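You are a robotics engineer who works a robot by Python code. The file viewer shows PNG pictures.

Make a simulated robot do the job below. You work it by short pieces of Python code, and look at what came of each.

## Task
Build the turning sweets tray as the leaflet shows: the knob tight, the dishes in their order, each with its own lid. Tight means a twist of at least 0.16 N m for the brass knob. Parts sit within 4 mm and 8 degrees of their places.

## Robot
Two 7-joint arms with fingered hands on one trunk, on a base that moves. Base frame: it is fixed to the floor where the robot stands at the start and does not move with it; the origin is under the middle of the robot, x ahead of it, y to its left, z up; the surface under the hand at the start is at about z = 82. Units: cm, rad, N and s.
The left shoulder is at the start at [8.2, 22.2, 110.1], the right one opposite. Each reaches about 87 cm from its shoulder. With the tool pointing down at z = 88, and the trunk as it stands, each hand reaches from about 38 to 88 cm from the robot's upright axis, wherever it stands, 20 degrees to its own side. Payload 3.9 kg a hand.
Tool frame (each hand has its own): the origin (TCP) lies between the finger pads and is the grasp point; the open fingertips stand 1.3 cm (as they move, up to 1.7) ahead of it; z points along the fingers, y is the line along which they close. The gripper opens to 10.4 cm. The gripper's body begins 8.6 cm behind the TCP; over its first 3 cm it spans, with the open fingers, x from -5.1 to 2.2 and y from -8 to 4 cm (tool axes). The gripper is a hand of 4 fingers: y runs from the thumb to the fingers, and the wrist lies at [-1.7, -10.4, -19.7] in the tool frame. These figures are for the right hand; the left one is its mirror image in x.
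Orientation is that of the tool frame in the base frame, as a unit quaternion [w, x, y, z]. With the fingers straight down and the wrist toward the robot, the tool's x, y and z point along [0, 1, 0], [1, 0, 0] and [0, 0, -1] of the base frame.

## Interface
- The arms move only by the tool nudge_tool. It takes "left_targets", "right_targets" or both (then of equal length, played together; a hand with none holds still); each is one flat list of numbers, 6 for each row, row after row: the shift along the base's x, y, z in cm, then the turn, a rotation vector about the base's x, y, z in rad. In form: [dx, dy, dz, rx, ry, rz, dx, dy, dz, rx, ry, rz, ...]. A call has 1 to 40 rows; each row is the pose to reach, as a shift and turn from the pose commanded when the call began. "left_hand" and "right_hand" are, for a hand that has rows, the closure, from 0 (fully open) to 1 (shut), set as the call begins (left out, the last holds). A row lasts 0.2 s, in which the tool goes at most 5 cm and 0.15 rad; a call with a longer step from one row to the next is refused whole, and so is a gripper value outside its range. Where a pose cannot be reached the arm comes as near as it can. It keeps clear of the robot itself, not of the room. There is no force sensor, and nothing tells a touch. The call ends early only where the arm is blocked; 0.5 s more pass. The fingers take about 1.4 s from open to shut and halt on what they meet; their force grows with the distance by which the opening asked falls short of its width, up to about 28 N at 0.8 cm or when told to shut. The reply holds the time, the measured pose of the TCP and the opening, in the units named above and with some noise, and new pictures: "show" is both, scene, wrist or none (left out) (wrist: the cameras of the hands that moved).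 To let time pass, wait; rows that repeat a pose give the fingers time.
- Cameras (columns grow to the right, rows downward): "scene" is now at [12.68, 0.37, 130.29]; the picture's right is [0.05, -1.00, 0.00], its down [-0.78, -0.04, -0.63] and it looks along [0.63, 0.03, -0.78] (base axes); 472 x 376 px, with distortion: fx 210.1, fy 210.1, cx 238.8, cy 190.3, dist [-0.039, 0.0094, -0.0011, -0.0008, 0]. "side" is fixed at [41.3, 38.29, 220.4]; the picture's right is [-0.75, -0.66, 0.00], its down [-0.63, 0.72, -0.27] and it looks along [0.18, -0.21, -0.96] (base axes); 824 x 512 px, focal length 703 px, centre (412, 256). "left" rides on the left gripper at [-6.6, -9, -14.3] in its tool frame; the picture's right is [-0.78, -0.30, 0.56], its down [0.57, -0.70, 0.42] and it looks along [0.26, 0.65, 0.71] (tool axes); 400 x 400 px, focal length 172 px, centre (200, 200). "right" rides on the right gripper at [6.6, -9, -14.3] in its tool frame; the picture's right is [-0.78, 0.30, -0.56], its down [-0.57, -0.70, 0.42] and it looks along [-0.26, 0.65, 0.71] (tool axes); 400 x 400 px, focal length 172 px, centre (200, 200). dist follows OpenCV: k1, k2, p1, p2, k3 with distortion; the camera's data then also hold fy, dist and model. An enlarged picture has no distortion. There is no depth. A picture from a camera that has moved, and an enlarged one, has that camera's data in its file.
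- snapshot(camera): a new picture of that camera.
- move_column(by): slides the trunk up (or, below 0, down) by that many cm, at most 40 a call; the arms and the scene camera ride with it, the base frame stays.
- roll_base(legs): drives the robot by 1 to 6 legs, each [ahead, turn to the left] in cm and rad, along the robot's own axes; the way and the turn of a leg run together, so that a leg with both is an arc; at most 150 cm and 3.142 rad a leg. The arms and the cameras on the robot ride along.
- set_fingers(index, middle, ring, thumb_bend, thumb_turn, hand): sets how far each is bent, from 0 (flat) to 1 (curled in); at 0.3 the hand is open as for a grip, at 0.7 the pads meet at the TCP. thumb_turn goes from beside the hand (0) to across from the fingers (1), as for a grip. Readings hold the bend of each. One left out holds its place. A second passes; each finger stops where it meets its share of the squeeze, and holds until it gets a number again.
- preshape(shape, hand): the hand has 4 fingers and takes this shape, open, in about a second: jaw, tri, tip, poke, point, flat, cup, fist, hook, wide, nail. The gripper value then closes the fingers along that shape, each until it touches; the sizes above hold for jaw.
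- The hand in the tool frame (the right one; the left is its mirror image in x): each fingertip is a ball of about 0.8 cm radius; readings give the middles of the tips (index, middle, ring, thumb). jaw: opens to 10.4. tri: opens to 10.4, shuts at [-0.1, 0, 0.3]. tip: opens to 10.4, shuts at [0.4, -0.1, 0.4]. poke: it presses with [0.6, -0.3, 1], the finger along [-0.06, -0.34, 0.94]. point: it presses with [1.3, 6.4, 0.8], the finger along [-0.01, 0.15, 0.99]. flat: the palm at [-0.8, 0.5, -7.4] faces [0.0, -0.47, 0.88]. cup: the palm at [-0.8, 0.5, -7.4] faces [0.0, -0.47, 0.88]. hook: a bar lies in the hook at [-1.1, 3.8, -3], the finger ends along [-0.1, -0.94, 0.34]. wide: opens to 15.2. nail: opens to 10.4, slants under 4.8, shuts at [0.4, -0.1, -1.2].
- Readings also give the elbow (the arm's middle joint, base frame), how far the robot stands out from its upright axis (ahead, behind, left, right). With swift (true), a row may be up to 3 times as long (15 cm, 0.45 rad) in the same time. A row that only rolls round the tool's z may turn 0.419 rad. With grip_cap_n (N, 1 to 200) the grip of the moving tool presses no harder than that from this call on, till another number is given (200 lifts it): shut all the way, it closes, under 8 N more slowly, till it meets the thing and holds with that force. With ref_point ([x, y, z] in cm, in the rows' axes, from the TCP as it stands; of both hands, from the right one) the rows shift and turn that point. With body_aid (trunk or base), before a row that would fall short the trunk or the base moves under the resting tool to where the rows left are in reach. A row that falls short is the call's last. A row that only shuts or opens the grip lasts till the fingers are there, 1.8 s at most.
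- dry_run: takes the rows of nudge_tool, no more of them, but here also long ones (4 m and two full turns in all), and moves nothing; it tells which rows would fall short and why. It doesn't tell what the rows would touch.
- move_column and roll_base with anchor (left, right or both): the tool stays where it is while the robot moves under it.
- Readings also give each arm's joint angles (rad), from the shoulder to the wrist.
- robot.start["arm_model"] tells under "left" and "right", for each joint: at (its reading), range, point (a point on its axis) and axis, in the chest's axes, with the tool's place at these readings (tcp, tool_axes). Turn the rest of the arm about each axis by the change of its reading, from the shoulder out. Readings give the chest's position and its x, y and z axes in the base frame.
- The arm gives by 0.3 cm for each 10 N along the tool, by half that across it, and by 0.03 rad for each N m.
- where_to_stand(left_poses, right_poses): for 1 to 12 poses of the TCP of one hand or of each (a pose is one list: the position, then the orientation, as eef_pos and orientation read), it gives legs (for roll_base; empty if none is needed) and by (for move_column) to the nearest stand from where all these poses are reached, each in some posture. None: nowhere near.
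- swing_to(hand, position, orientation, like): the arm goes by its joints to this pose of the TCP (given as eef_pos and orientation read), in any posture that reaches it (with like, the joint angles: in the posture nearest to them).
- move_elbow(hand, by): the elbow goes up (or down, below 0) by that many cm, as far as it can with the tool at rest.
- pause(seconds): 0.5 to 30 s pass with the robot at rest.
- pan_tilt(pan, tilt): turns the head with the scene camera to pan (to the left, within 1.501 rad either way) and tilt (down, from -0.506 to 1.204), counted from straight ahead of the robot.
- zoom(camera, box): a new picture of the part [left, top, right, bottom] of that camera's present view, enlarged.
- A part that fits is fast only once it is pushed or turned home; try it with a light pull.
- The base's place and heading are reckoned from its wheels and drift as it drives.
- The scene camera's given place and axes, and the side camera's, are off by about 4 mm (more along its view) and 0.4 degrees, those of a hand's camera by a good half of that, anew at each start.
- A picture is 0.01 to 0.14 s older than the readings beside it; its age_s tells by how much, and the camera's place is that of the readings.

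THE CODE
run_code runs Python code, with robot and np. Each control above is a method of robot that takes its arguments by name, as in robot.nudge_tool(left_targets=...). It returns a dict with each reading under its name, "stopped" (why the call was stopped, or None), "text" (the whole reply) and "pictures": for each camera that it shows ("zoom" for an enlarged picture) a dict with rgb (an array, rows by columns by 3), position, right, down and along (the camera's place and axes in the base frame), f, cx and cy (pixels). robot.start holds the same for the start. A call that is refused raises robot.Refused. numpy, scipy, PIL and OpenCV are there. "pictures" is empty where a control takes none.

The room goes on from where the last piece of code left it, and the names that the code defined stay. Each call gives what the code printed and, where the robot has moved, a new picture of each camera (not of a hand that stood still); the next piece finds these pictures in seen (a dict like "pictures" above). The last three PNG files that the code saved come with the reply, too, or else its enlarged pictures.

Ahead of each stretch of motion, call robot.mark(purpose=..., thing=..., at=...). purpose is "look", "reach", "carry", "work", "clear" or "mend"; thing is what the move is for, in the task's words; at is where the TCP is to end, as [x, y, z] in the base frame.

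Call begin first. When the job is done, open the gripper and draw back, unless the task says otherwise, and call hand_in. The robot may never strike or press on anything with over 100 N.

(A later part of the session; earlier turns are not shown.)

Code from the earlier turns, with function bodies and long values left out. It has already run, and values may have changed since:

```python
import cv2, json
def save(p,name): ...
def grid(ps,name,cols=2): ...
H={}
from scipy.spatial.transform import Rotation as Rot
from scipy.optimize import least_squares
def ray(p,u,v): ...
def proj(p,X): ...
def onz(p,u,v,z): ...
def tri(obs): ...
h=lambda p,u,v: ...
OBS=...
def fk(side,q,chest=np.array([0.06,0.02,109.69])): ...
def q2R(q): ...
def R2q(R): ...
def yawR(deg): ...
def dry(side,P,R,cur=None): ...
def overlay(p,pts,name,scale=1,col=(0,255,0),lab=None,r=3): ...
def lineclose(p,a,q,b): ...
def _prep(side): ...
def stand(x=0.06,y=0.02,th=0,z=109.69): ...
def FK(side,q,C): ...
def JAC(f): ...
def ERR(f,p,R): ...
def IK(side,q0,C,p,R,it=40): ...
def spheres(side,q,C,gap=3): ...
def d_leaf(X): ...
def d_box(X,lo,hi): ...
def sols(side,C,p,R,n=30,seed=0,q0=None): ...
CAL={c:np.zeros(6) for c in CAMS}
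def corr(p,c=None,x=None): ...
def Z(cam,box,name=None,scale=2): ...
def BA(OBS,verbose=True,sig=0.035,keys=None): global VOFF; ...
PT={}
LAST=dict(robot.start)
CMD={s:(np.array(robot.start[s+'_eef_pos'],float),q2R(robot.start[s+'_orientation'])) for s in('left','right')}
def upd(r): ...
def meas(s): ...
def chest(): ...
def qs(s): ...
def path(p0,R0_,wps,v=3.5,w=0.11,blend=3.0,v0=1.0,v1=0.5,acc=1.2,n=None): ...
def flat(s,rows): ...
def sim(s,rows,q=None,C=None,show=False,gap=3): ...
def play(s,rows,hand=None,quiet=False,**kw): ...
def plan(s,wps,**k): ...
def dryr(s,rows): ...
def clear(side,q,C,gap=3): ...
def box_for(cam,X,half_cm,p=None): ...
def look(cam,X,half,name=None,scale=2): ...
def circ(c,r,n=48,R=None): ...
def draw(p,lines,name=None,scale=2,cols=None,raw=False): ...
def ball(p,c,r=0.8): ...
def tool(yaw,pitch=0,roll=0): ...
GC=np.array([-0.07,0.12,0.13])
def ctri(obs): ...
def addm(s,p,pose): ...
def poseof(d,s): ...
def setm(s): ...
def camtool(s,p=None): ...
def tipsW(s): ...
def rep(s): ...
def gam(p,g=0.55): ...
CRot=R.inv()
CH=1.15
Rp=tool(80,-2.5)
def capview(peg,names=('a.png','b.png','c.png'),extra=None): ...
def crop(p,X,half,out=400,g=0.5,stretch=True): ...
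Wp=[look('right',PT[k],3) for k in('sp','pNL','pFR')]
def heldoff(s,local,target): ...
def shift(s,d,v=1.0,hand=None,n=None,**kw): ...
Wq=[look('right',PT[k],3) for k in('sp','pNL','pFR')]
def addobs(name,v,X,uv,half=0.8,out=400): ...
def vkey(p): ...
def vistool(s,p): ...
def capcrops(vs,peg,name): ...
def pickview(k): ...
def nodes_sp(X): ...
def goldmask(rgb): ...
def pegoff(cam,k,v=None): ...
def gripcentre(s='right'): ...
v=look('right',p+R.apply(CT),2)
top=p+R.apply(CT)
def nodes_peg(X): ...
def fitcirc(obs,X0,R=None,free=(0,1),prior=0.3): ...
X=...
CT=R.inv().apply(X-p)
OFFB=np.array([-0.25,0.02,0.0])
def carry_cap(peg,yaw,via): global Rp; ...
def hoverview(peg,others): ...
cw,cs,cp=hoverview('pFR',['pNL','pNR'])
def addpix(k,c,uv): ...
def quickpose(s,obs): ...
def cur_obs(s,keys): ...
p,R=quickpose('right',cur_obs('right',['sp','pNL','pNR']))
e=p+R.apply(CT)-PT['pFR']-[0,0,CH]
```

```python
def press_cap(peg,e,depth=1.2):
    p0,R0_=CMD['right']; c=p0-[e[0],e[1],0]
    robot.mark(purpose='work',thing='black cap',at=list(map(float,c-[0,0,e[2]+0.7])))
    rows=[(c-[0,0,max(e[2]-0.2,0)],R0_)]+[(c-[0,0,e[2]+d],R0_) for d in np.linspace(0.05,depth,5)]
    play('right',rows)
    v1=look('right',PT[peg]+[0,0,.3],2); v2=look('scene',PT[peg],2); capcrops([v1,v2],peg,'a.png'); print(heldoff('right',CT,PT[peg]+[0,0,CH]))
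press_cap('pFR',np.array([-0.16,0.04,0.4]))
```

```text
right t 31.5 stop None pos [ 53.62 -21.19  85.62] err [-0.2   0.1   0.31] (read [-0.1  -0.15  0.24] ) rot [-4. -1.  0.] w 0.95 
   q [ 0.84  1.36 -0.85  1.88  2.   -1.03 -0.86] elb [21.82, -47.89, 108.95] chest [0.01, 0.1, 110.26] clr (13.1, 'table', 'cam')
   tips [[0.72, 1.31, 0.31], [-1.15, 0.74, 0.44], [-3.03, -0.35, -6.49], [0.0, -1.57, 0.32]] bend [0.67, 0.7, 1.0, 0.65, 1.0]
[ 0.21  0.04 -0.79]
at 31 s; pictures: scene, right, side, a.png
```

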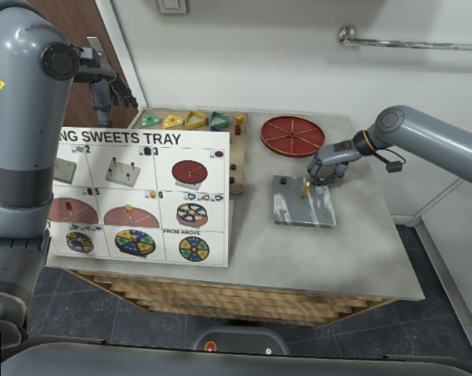

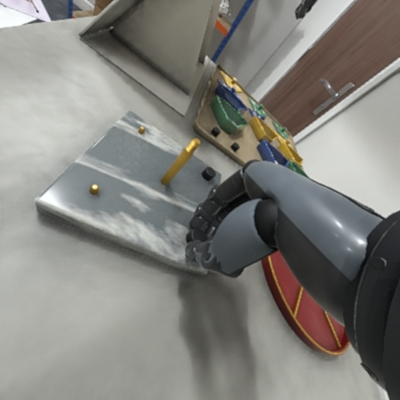

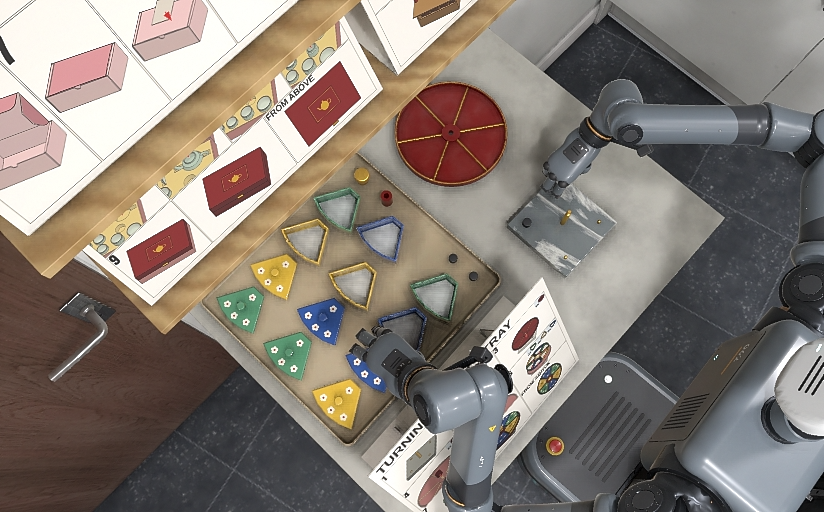

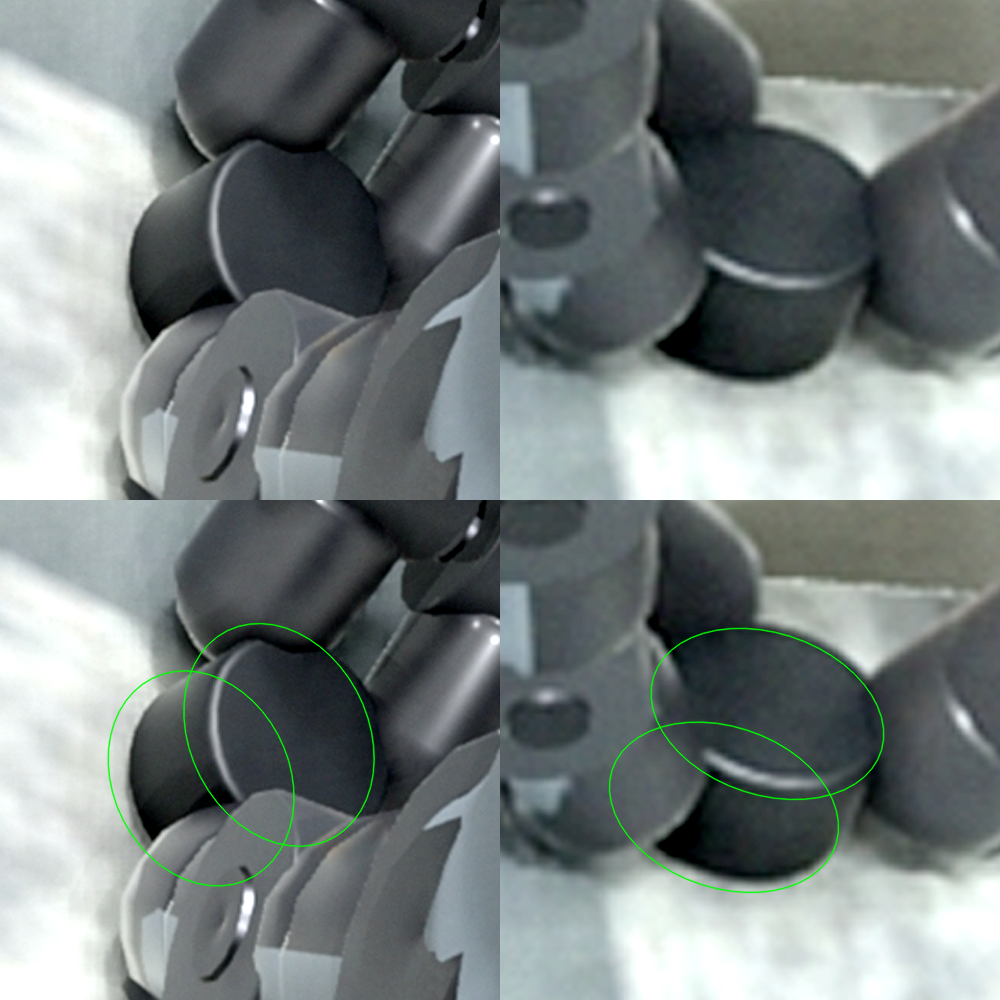

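```python
def seat_and_pull(peg,more=0.45,up=0.8):
    shift('right',[0,0,-more],v=0.25)
    v3=look('scene',PT[peg],2)
    p0,R0_=CMD['right']
    rows=[(p0+[0,0,d],R0_) for d in (up*0.45,up*0.8,up,up,up+0.15,up+0.35,up+0.6)]
    play('right',rows,grip_cap_n=4,hand=1.0)
    v4=look('scene',PT[peg],2); capcrops([v3,v4],peg,'a.png')
seat_and_pull('pFR')
```

```text
right t 32.1 stop None pos [ 53.56 -21.28  85.5 ] err [-0.25  0.01  0.64] (read [-0.09 -0.17  0.65] ) rot [-4. -6.  1.] w 0.96 
   q [ 0.84  1.36 -0.85  1.88  2.   -1.03 -0.86] elb [21.84, -47.64, 109.11] chest [-0.04, -0.05, 110.37] clr (13.1, 'table', 'cam')
   tips [[0.72, 1.31, 0.31], [-1.15, 0.72, 0.33], [-3.03, -0.35, -6.49], [0.0, -1.51, 0.21]] bend [0.67, 0.7, 1.0, 0.65, 1.0]
right t 33.9 stop None pos [ 53.71 -21.27  86.32] err [-0.1   0.03  0.06] (read [-0.06 -0.09 -0.05] ) rot [-3. -0.  2.] w 0.91 
   q [ 0.85  1.36 -0.84  1.89  2.01 -1.05 -0.85] elb [21.99, -47.85, 109.1] chest [0.01, -0.08, 110.33] clr (13.8, 'table', 'cam')
   tips [[0.72, 1.31, 0.31], [-1.14, 0.87, 0.43], [-3.04, -0.64, -6.25], [0.02, -1.59, 0.33]] bend [0.66, 0.69, 1.0, 0.65, 1.0]
at 34 s; pictures: scene, right, side, a.png
```

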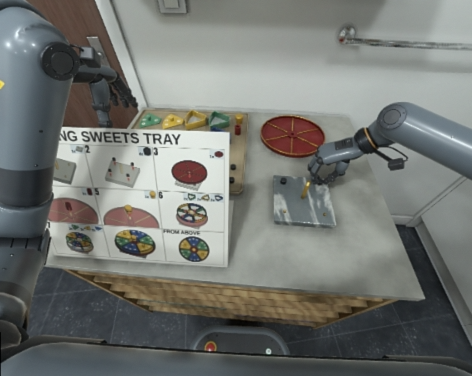

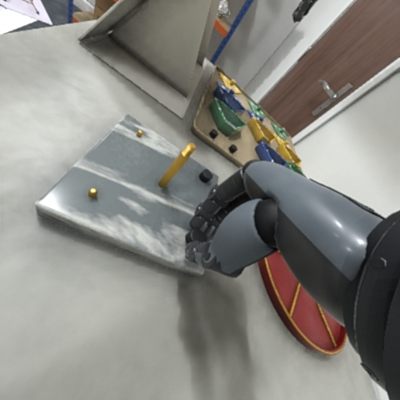

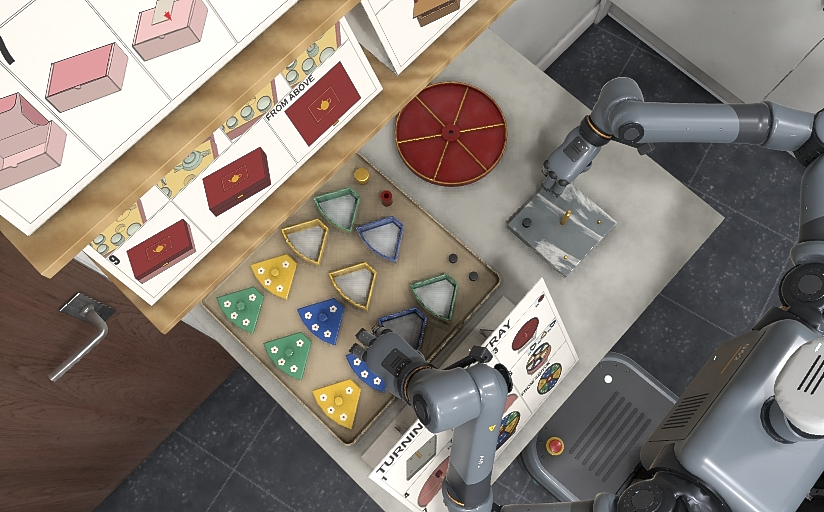

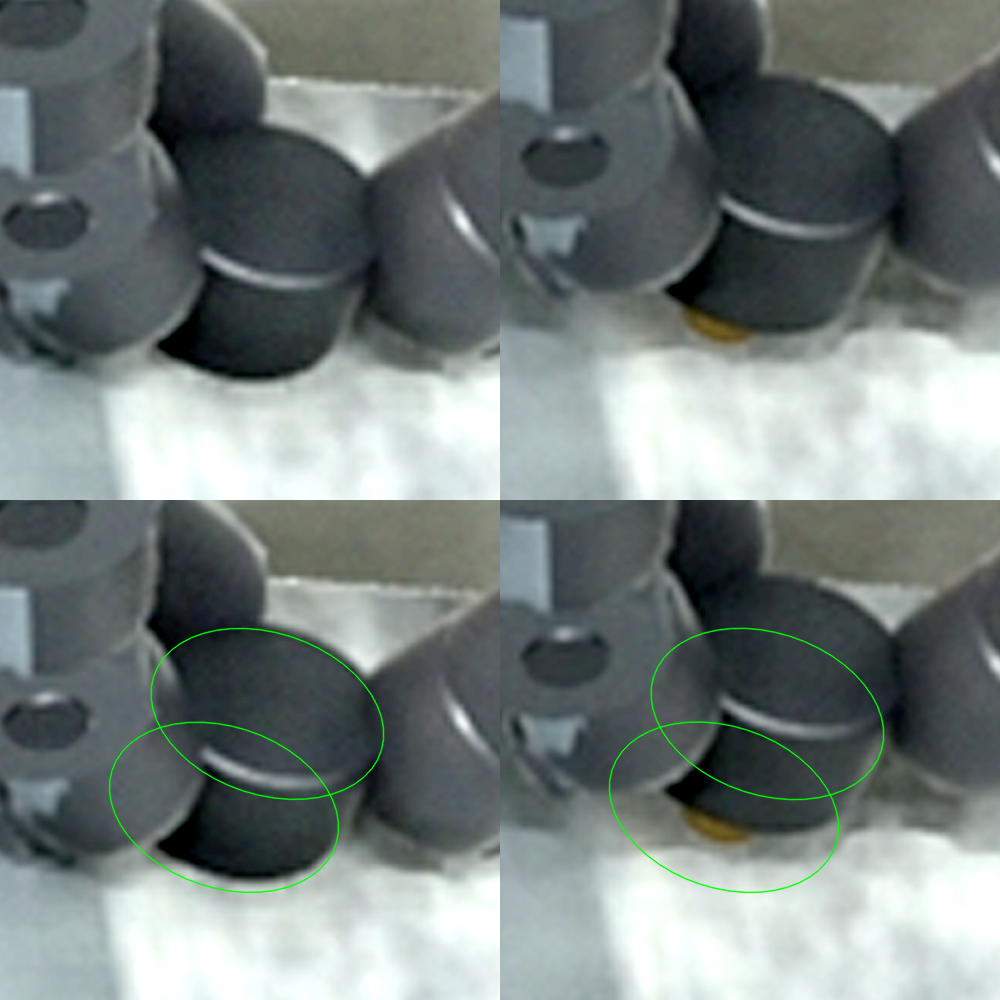

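```python
robot.mark(purpose='mend',thing='second black cap',at=[53.5,-21.3,85.7])
p0,R0_=CMD['right']; print(p0)
rows=[(p0+[0,0,d],R0_) for d in (0.3,0.45,0.2,-0.15,-0.5,-0.8)]
play('right',rows,grip_cap_n=12,hand=1.0)
va=look('scene',PT['pFR'],2)
p0,R0_=CMD['right']
play('right',[(p0+[0,0,d],R0_) for d in (0.05,0.1,0.6,1.0)],hand=0.76)
vb=look('scene',PT['pFR'],2)
p0,R0_=CMD['right']
play('right',[(p0+[0,0,d],R0_) for d in (0,0,0,-0.25,-0.5,-0.75,-0.95)],hand=0.97)
vc=look('scene',PT['pFR'],2); capcrops([va,vb,vc],'pFR','a.png')
```

```text
[ 53.81 -21.29  86.26]
right t 35.5 stop None pos [ 53.65 -21.27  85.89] err [-0.16  0.02  0.43] (read [-0.11 -0.01  0.13] ) rot [-3. -2.  3.] w 0.93 
   q [ 0.84  1.35 -0.84  1.88  2.   -1.04 -0.86] elb [21.68, -47.57, 109.11] chest [0.05, 0.05, 110.32] clr (13.2, 'table', 'cam')
   tips [[0.72, 1.31, 0.31], [-1.15, 0.75, 0.42], [-2.93, -0.51, -6.33], [0.04, -1.48, 0.16]] bend [0.66, 0.7, 1.0, 0.65, 1.0]
right t 37.5 stop None pos [ 53.45 -21.16  86.65] err [-0.36  0.14  0.19] (read [-0.03  0.    0.09] ) rot [-4. -0.  0.] w 2.54 
   q [ 0.85  1.36 -0.83  1.89  2.01 -1.05 -0.84] elb [21.7, -47.68, 109.14] chest [0.1, 0.03, 110.31] clr (14.0, 'table', 'cam')
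   tips [[0.95, 1.94, 0.37], [-1.13, 1.97, 0.4], [-2.97, -0.66, -5.44], [0.03, -2.14, 0.3]] bend [0.6, 0.61, 0.95, 0.6, 1.0]
right t 40.0 stop None pos [ 53.59 -21.1   86.62] err [-0.22  0.19  1.11] (read [-0.07  0.04  0.99] ) rot [-1. -9.  0.] w 0.36 
   q [ 0.84  1.36 -0.83  1.88  2.   -1.05 -0.85] elb [21.7, -47.68, 109.14] chest [-0.16, 0.01, 110.26] clr (13.9, 'table', 'cam')
   tips [[0.71, 0.68, 0.44], [-1.14, 0.79, 0.22], [-2.96, -0.6, -6.34], [0.03, -0.64, 0.18]] bend [0.7, 0.7, 1.0, 0.68, 1.0]
at 40 s; pictures: scene, right, side, a.png
```

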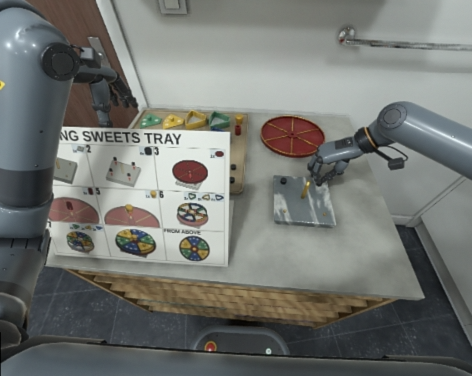

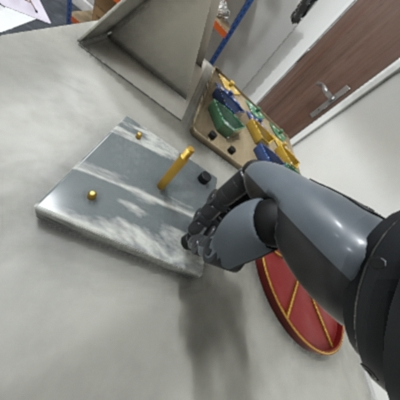

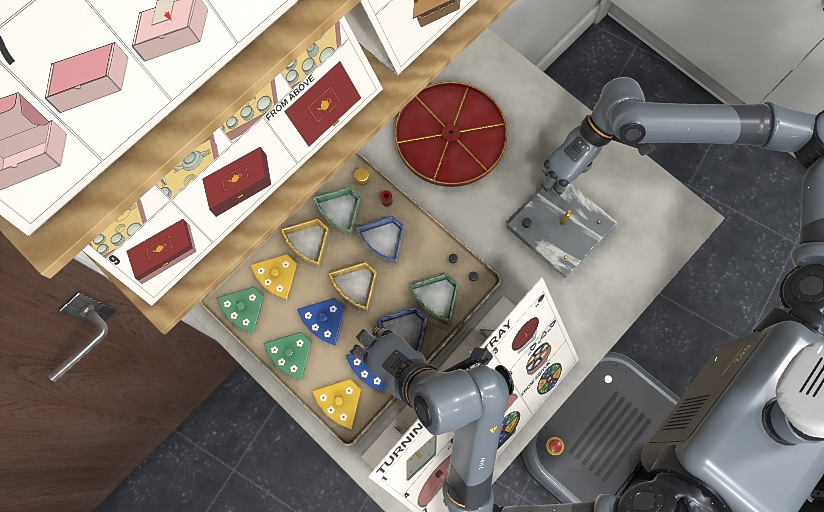

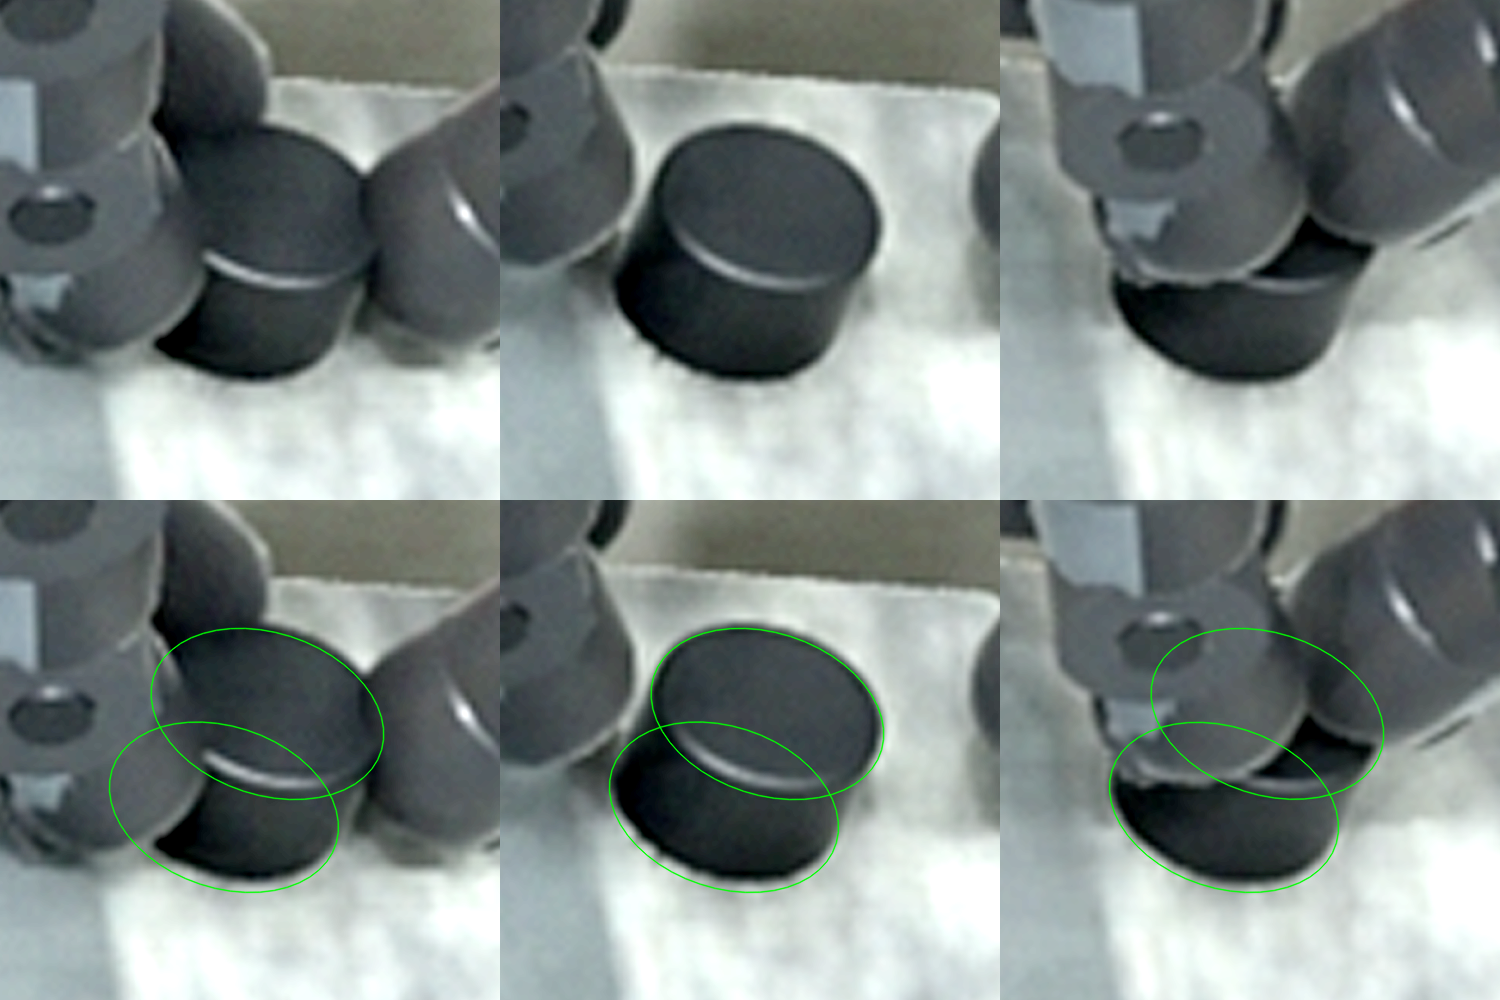

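```python
robot.mark(purpose='work',thing='second black cap',at=[53.5,-21.3,86.3])
p0,R0_=CMD['right']; zc=85.68-p0[2]
play('right',[(p0+[0,0,d],R0_) for d in (0.6,1.0,1.0,0.6,zc)],hand=0.78)
play('right',[CMD['right']],hand=1.0,grip_cap_n=2)
va=look('scene',PT['pFR'],2)
p0,R0_=CMD['right']
play('right',[(p0+[0,0,d],R0_) for d in (0.15,0.35,0.6)])
vb=look('scene',PT['pFR'],2); capcrops([va,vb],'pFR','a.png')
```

```text
right t 41.3 stop None pos [ 53.58 -21.27  85.84] err [-0.23  0.02  0.16] (read [-0.1  -0.15  0.11] ) rot [-4.  2.  1.] w 2.36 
   q [ 0.83  1.35 -0.83  1.88  2.   -1.05 -0.85] elb [21.73, -48.17, 108.64] chest [0.0, -0.03, 110.18] clr (13.1, 'table', 'cam')
   tips [[0.78, 1.82, 0.36], [-1.03, 1.86, 0.44], [-3.02, -0.66, -5.4], [0.01, -2.12, 0.24]] bend [0.61, 0.61, 0.95, 0.61, 1.0]
right t 42.4 stop None pos [ 53.65 -21.32  85.71] err [-0.16 -0.02  0.03] (read [-0.12 -0.12  0.15] ) rot [-3.  2.  2.] w 1.07 
   q [ 0.83  1.35 -0.83  1.88  2.   -1.05 -0.85] elb [21.81, -48.12, 109.02] chest [0.01, 0.01, 110.18] clr (13.2, 'table', 'cam')
   tips [[0.79, 1.41, 0.36], [-1.09, 1.02, 0.44], [-3.02, -0.66, -5.4], [-0.01, -1.57, 0.32]] bend [0.65, 0.69, 0.95, 0.65, 1.0]
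right t 43.4 stop None pos [ 53.53 -21.29  86.41] err [-0.28  0.01  0.13] (read [-0.16  0.01  0.1 ] ) rot [-2.  1.  2.] w 0.89 
   q [ 0.84  1.36 -0.83  1.89  2.   -1.05 -0.85] elb [21.64, -47.77, 109.2] chest [-0.04, -0.01, 110.18] clr (13.8, 'table', 'cam')
   tips [[0.89, 1.21, 0.4], [-1.03, 0.94, 0.46], [-2.99, -0.68, -5.64], [-0.05, -1.27, 0.26]] bend [0.67, 0.69, 0.97, 0.66, 1.0]
at 43 s; pictures: scene, right, side, a.png
```

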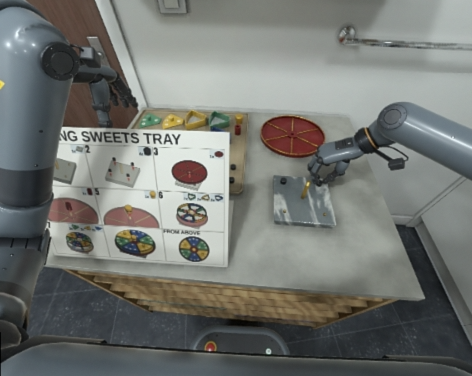

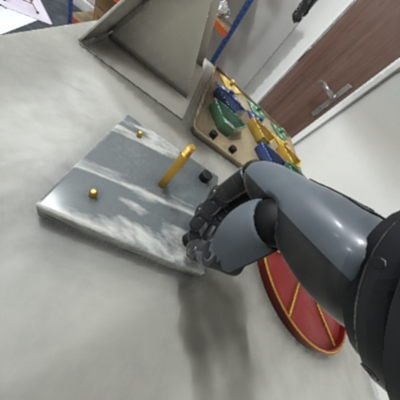

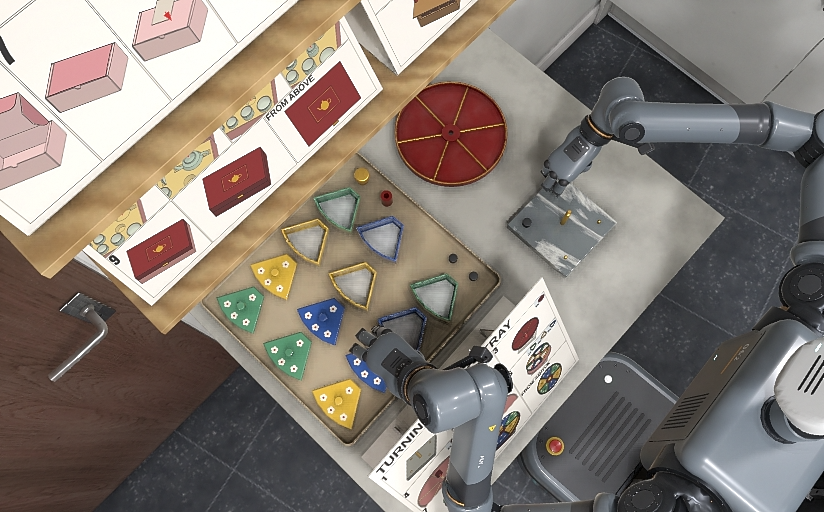

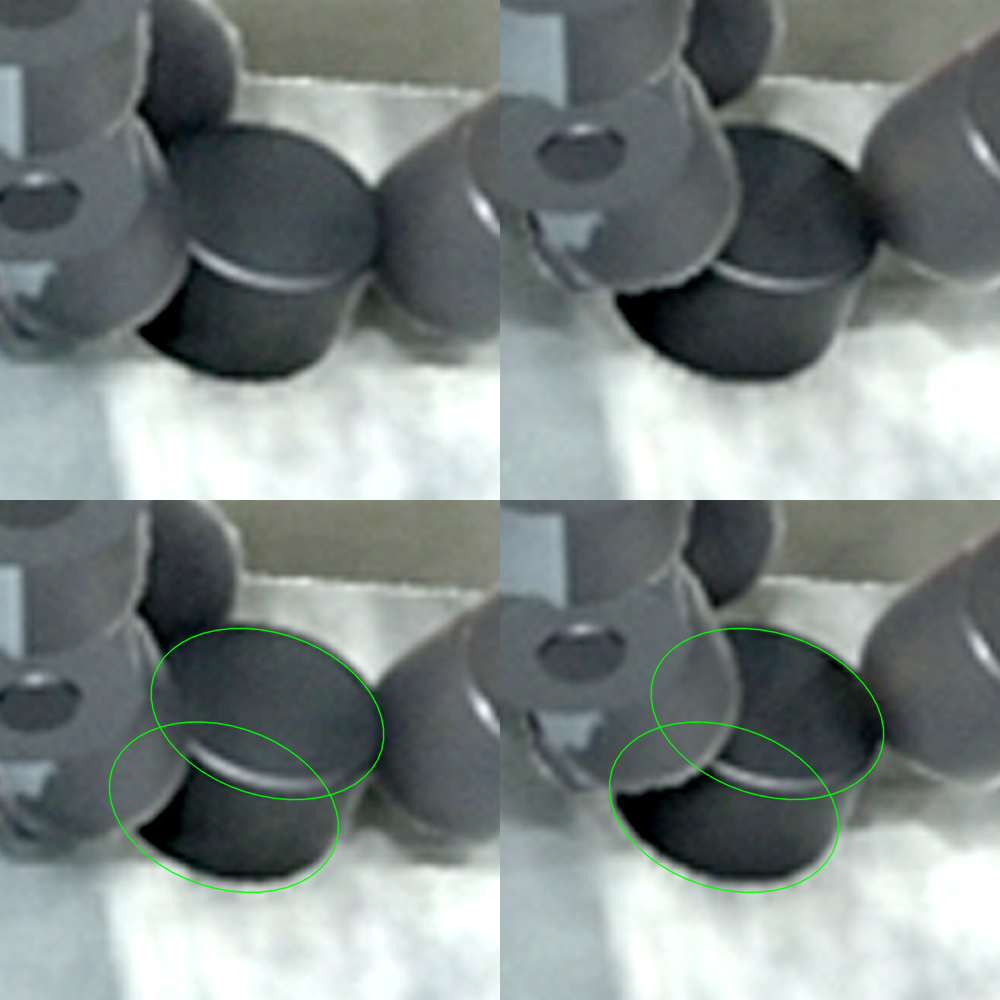

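```python
robot.mark(purpose='reach',thing='third black cap',at=[60.6,4.2,83.8])
Rg=tool(52,-2.5); OFFP=np.array([-0.2,0.05,0.05])
tgt=PT['c3']-Rg.apply(GC)-OFFP; p0=CMD['right'][0]
rows=plan('right',[(p0+[0.8,0,3.5],CMD['right'][1]),(tgt+[1,-4,6],tool(57,-2.5)),(tgt+[0,0,3.2],Rg)],blend=2.5); print(len(rows),sim('right',rows+[(tgt,Rg)]))
play('right',rows,hand=0.68,grip_cap_n=12)
V5=pickview('c3')
```

```text
13 (array([ 1.15,  0.74, -1.22,  1.73,  1.08, -0.85,  0.38]), (4.8, 'leaf', 'wrist', 12), np.float64(0.01), array([ 34.25, -34.2 , 104.46]))
right t 46.5 stop None pos [60.45  4.19 86.99] err [-0.21  0.05  0.02] (read [-0.07 -0.12 -0.03] ) rot [-2.  0. -0.] w 3.39 
   q [ 1.2   0.77 -1.19  1.77  1.14 -0.89  0.39] elb [34.6, -34.61, 106.05] chest [-0.1, 0.0, 110.01] clr (4.8, 'leaf', 'wrist')
   tips [[0.9, 2.4, 0.37], [-1.09, 2.35, 0.26], [-2.97, -0.71, -5.36], [-0.03, -2.51, 0.25]] bend [0.58, 0.57, 0.95, 0.57, 1.0]
at 46 s; pictures: scene, right, side, a.png
```

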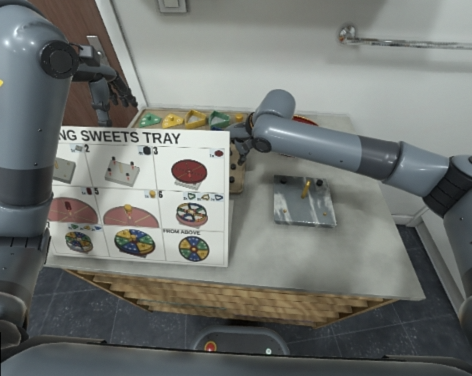

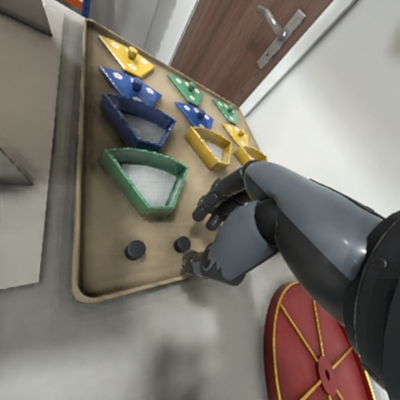

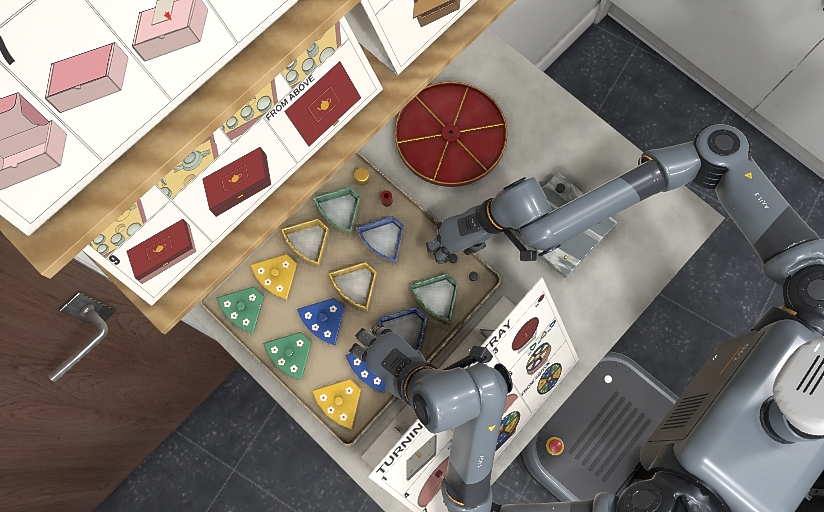

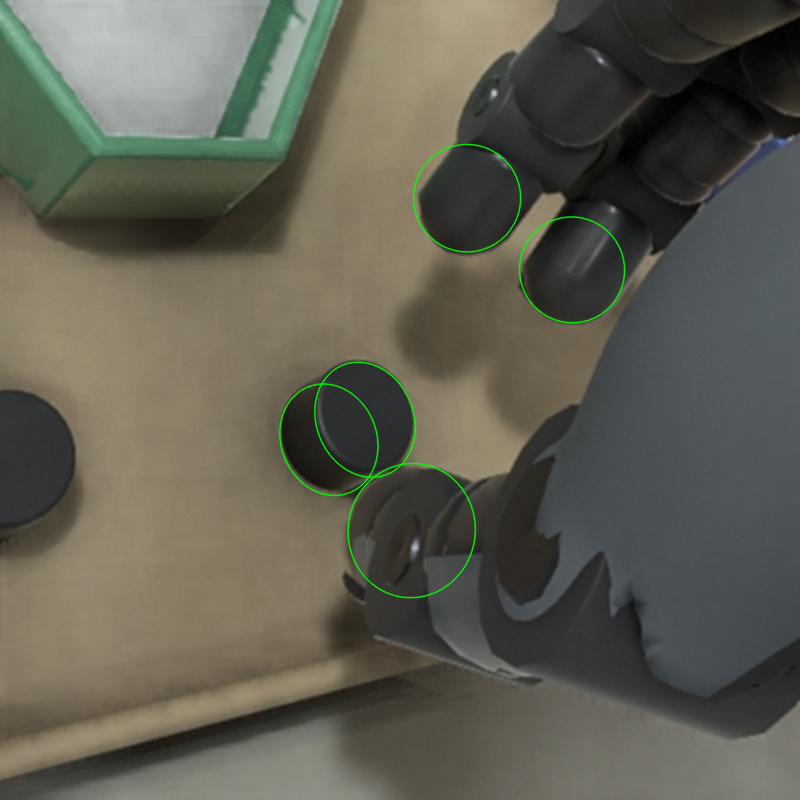

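```python
KEEP={}
KEEP['near']=look('right',[58,20,85],14); KEEP['mid']=look('right',[73,28,85],14); KEEP['c3hub']=look('right',PT['hub'],6)
shift('right',[0,0,-3.17],v=1.2)
play('right',[CMD['right']],hand=1.0,grip_cap_n=12); gc=gripcentre(); print(gc)
CT=np.r_[gc[0]-[0.05,0],0.2]; assert 1.3<gc[1]<1.7
robot.mark(purpose='carry',thing='third black cap',at=[43.0,-20.8,85.7])
Rp=tool(50,-2.5); OFFB=np.array([-0.3,0.03,-0.03]); hov=PT['pNR']+[0,0,0.5+CH]-Rp.apply(CT)-OFFB; p0,R0_=CMD['right']
rows=plan('right',[(p0+[0,0,3.5],R0_),(np.array([55,-10,95.]),Rp),(np.r_[hov[:2],95.5],Rp),(hov,Rp)],blend=3,v0=0.6); s=sim('right',rows); print(len(rows),s)
assert s[1][0]>2.5 and s[2]<0.1
play('right',rows)
cw,cs,cp=hoverview('pNR',['pNL']); print(gripcentre())
```

```text
right t 47.6 stop None pos [60.5   4.08 83.95] err [-0.17 -0.06  0.15] (read [-0.13 -0.12  0.06] ) rot [-1. -1. -0.] w 3.4 
   q [ 1.16  0.74 -1.22  1.74  1.09 -0.85  0.39] elb [34.4, -34.49, 104.6] chest [-0.12, -0.01, 110.02] clr (5.9, 'leaf', 'wrist')
   tips [[0.9, 2.4, 0.37], [-1.09, 2.35, 0.26], [-2.97, -0.71, -5.36], [-0.03, -2.51, 0.25]] bend [0.58, 0.57, 0.95, 0.57, 1.0]
right t 49.7 stop None pos [60.5   4.08 83.93] err [-0.16 -0.06  0.13] (read [-0.13 -0.11  0.04] ) rot [-1. -2.  0.] w 0.97 
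   q [ 1.15  0.74 -1.22  1.74  1.09 -0.85  0.39] elb [34.4, -34.49, 104.6] chest [-0.11, 0.0, 110.01] clr (5.9, 'leaf', 'wrist')
   tips [[0.89, 1.22, 0.39], [-1.1, 1.05, 0.4], [-3.02, -0.63, -6.05], [0.02, -1.43, 0.29]] bend [0.67, 0.68, 0.99, 0.66, 1.0]
(array([-0.01,  0.05]), np.float64(1.4787236854845334))
17 (array([-0.39,  2.14,  0.16,  2.46,  1.72, -0.3 ,  0.02]), (5.0, 'leaf', 'wrist', 1), np.float64(0.02), array([ 11.91, -46.9 , 124.45]))
right t 53.8 stop None pos [ 43.01 -20.78  86.84] err [-0.2   0.04 -0.09] (read [-0.17  0.06 -0.19] ) rot [-1.  3.  0.] w 0.9 
   q [-0.02  1.79 -0.18  2.5   1.51 -0.59  0.06] elb [9.66, -50.54, 115.8] chest [0.03, 0.03, 110.13] clr (14.3, 'table', 'cam')
   tips [[0.89, 1.22, 0.39], [-1.1, 1.05, 0.4], [-2.96, -0.42, -6.39], [0.02, -1.43, 0.29]] bend [0.68, 0.68, 1.0, 0.66, 1.0]
pNL [0.13 0.14] 1.03
by reading [0.1  0.01 0.44]
(array([-0.01,  0.05]), np.float64(1.4787236854845334))
at 54 s; pictures: scene, right, side, a.png
```

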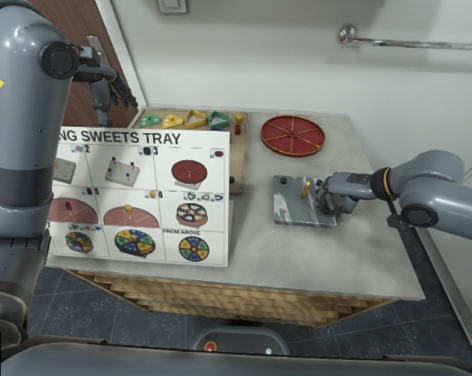

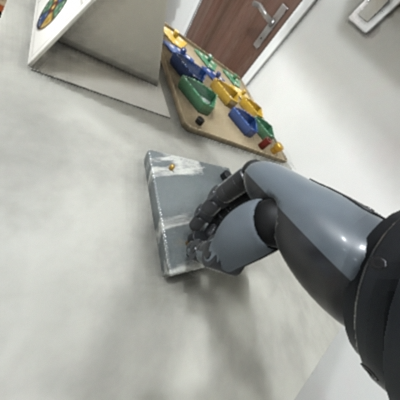

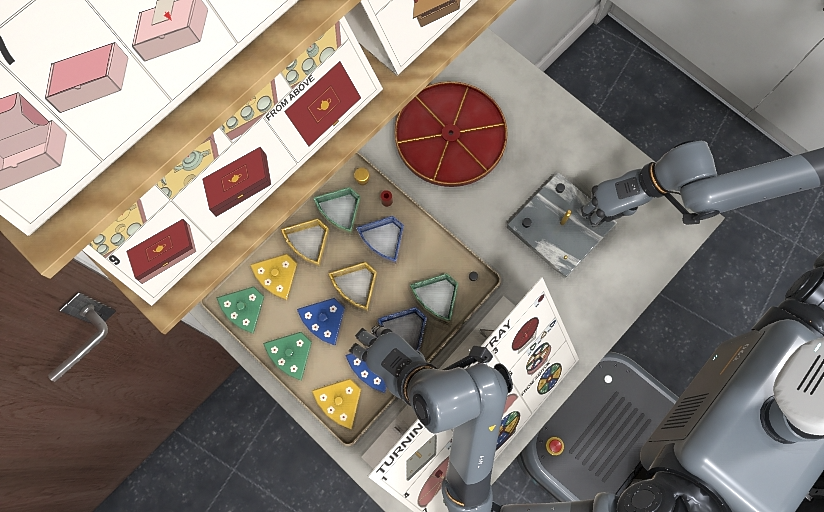

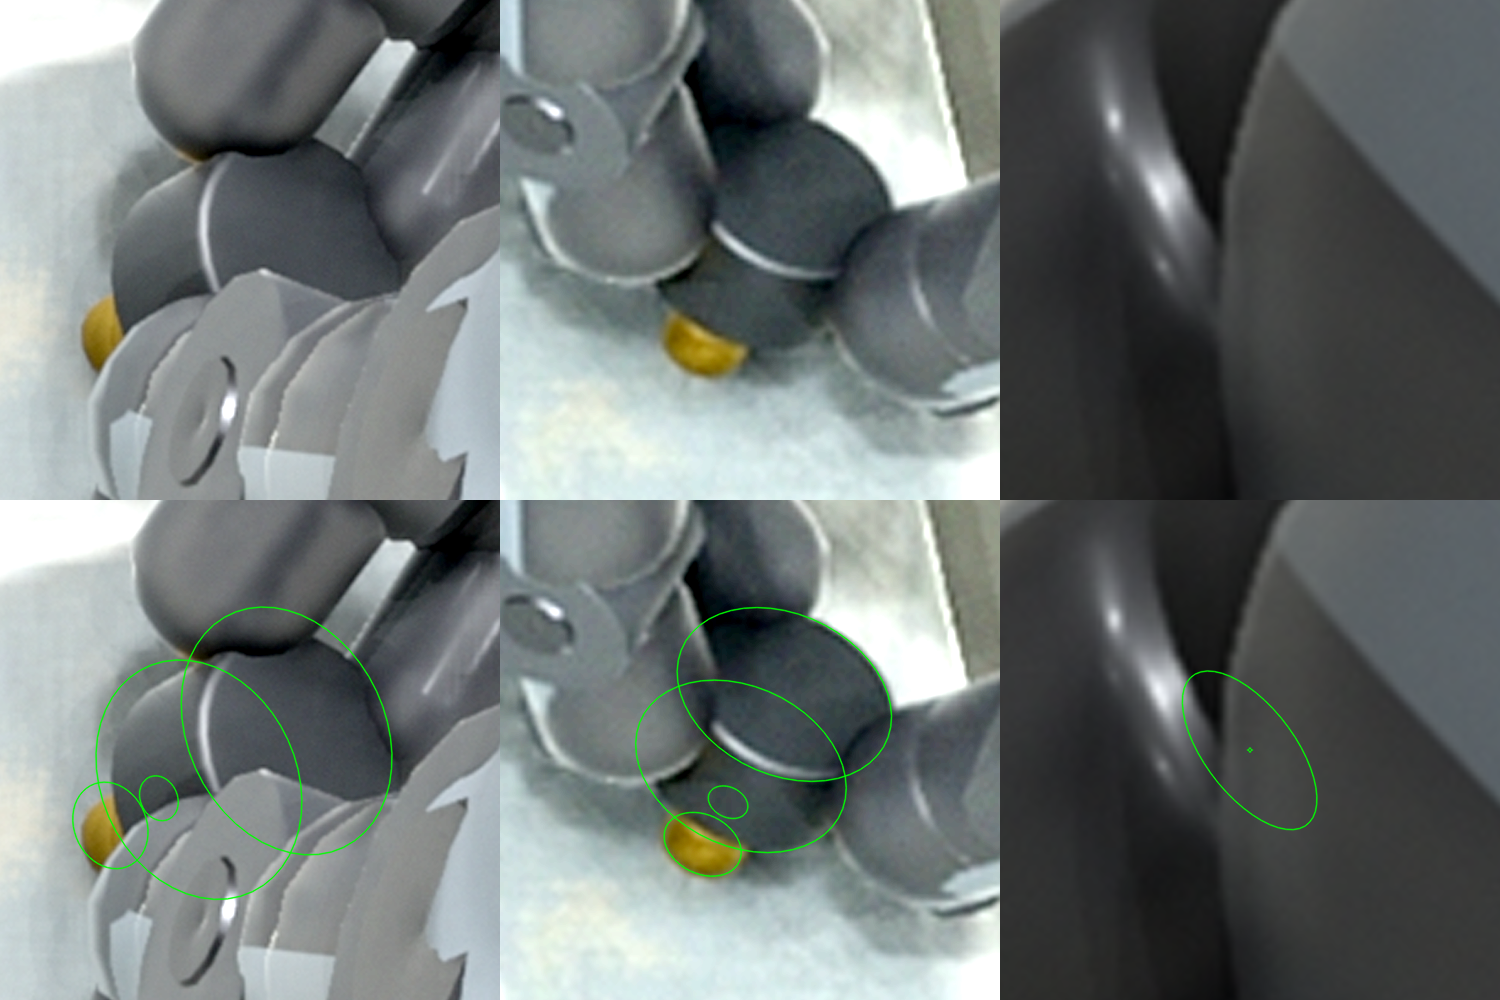

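```python
def fitCT(cw,toppts,botpts):
    p,R=camtool('right'); X,e=fitcirc([(cw,-0.03,0.89,toppts),(cw,-CH+0.03,0.89,botpts)],p+R.apply(CT)); c=R.inv().apply(X-p); print('CT',c,e); return c
CT=fitCT(cw,[(195,230),(204,175),(210,285),(335,143),(355,170)],[(111,270),(125,215),(118,315)])
B=PT['pNR']-[0,0,0.7]; uv=proj(corr(cw),B)+[9,10]
p,R=quickpose('right',cur_obs('right',['pNL'])+[(cw,*uv,B)]); e=p+R.apply(CT)-PT['pNR']-[0,0,CH]; print(e,p-CMD['right'][0])
assert np.linalg.norm(e[:2])<0.35
press_cap('pNR',e,depth=1.4)
```

```text
CT [-0.2 -0.   0.2] [-0.01 -0.01 -0.02  0.02 -0.04  0.01  0.01  0.01]
[ 0.06 -0.03  0.49] [-0.31  0.13 -0.04]
right t 55.2 stop None pos [ 42.91 -20.72  85.64] err [-0.23  0.07  0.6 ] (read [-0.19  0.12  0.52] ) rot [-3. -5. -0.] w 0.91 
   q [ 0.    1.72 -0.25  2.49  1.41 -0.61  0.07] elb [9.95, -50.97, 113.54] chest [-0.18, -0.0, 110.19] clr (13.0, 'table', 'cam')
   tips [[0.81, 1.07, 0.44], [-1.13, 1.09, 0.32], [-2.96, -0.42, -6.39], [-0.13, -1.4, 0.3]] bend [0.68, 0.68, 1.0, 0.66, 1.0]
[ 0.08 -0.06 -0.76]
at 55 s; pictures: scene, right, side, a.png
```

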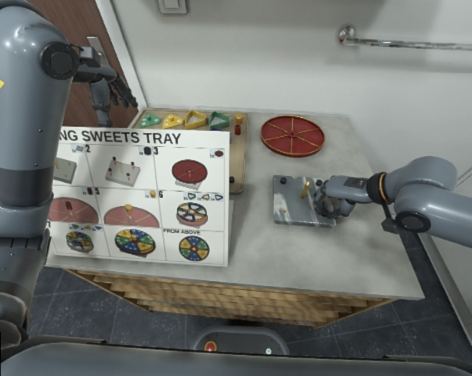

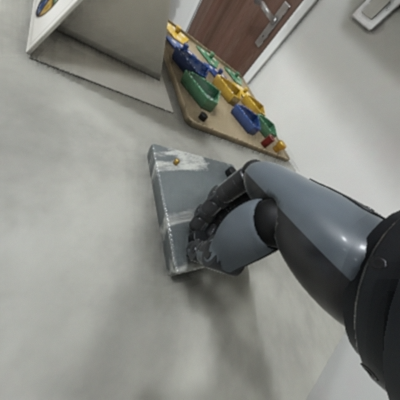

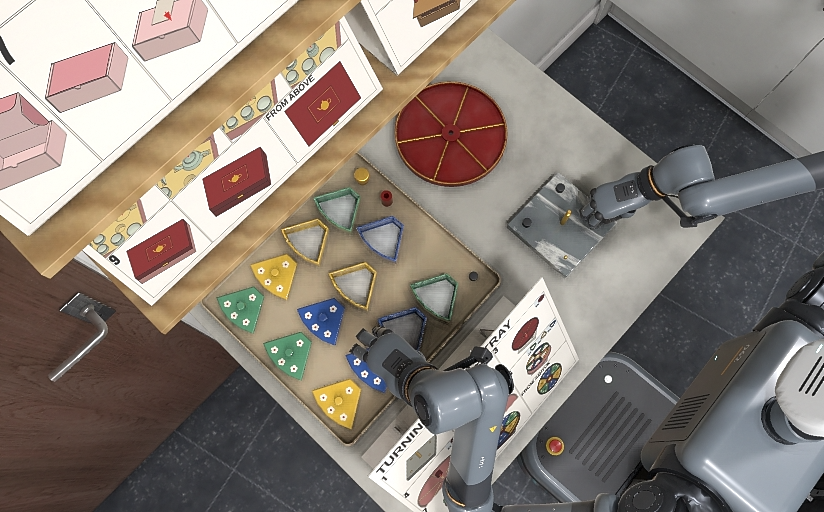

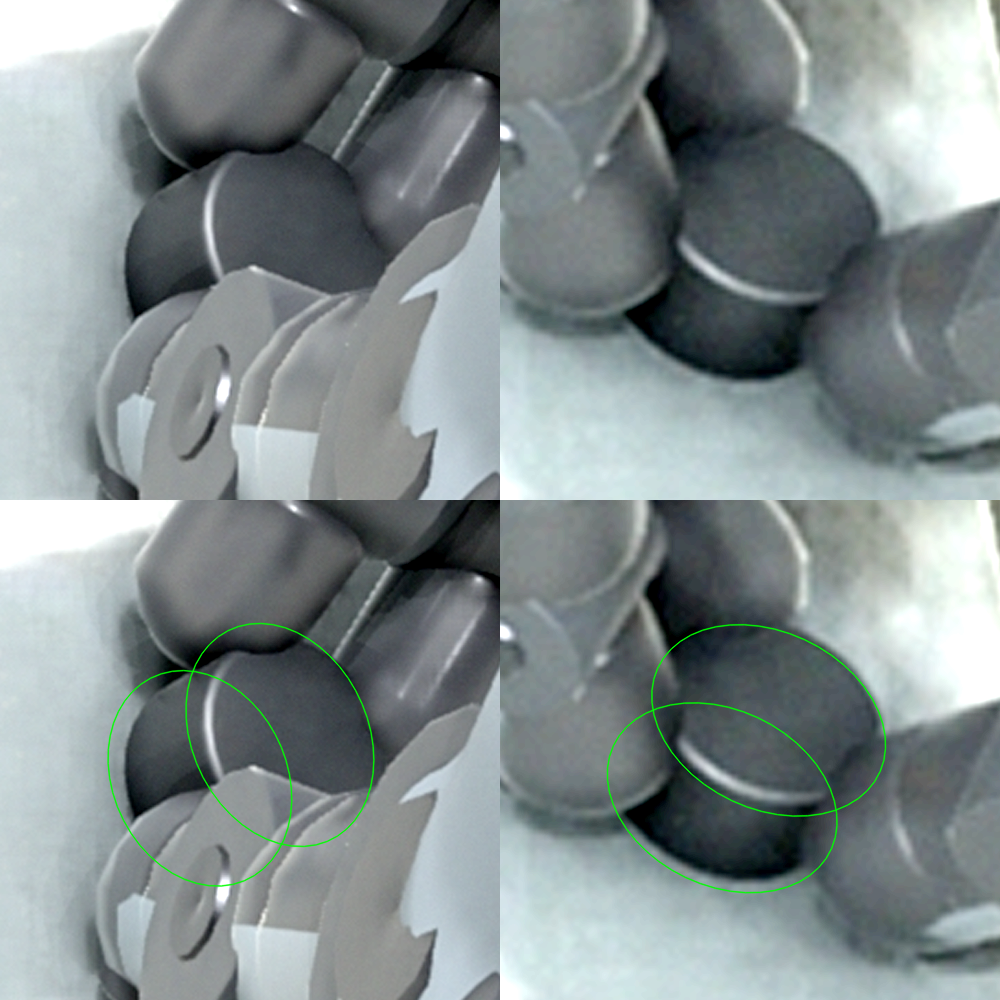

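```python
def lightpull(peg,up):
    va=look('scene',PT[peg],2); p0,R0_=CMD['right']
    play('right',[(p0+[0,0,up*d],R0_) for d in (0.3,0.6,0.85,0.95)],grip_cap_n=2,hand=1.0,quiet=True)
    p0,R0_=CMD['right']
    play('right',[(p0+[0,0,d],R0_) for d in (0.15,0.35,0.65)])
    vb=look('scene',PT[peg],2); capcrops([va,vb],peg,'a.png')
lightpull('pNR',0.62)
```

```text
right t 57.4 stop None pos [ 42.86 -20.78  86.3 ] err [-0.28  0.01  0.03] (read [-0.24 -0.07  0.02] ) rot [-1.  1. -1.] w 0.97 
   q [-0.03  1.77 -0.2   2.5   1.47 -0.59  0.06] elb [9.82, -51.02, 115.24] chest [0.08, 0.0, 110.27] clr (13.9, 'table', 'cam')
   tips [[0.81, 1.37, 0.44], [-1.15, 1.23, 0.38], [-3.0, -0.55, -5.75], [0.03, -1.5, 0.32]] bend [0.66, 0.67, 0.98, 0.66, 1.0]
at 57 s; pictures: scene, right, side, a.png
```

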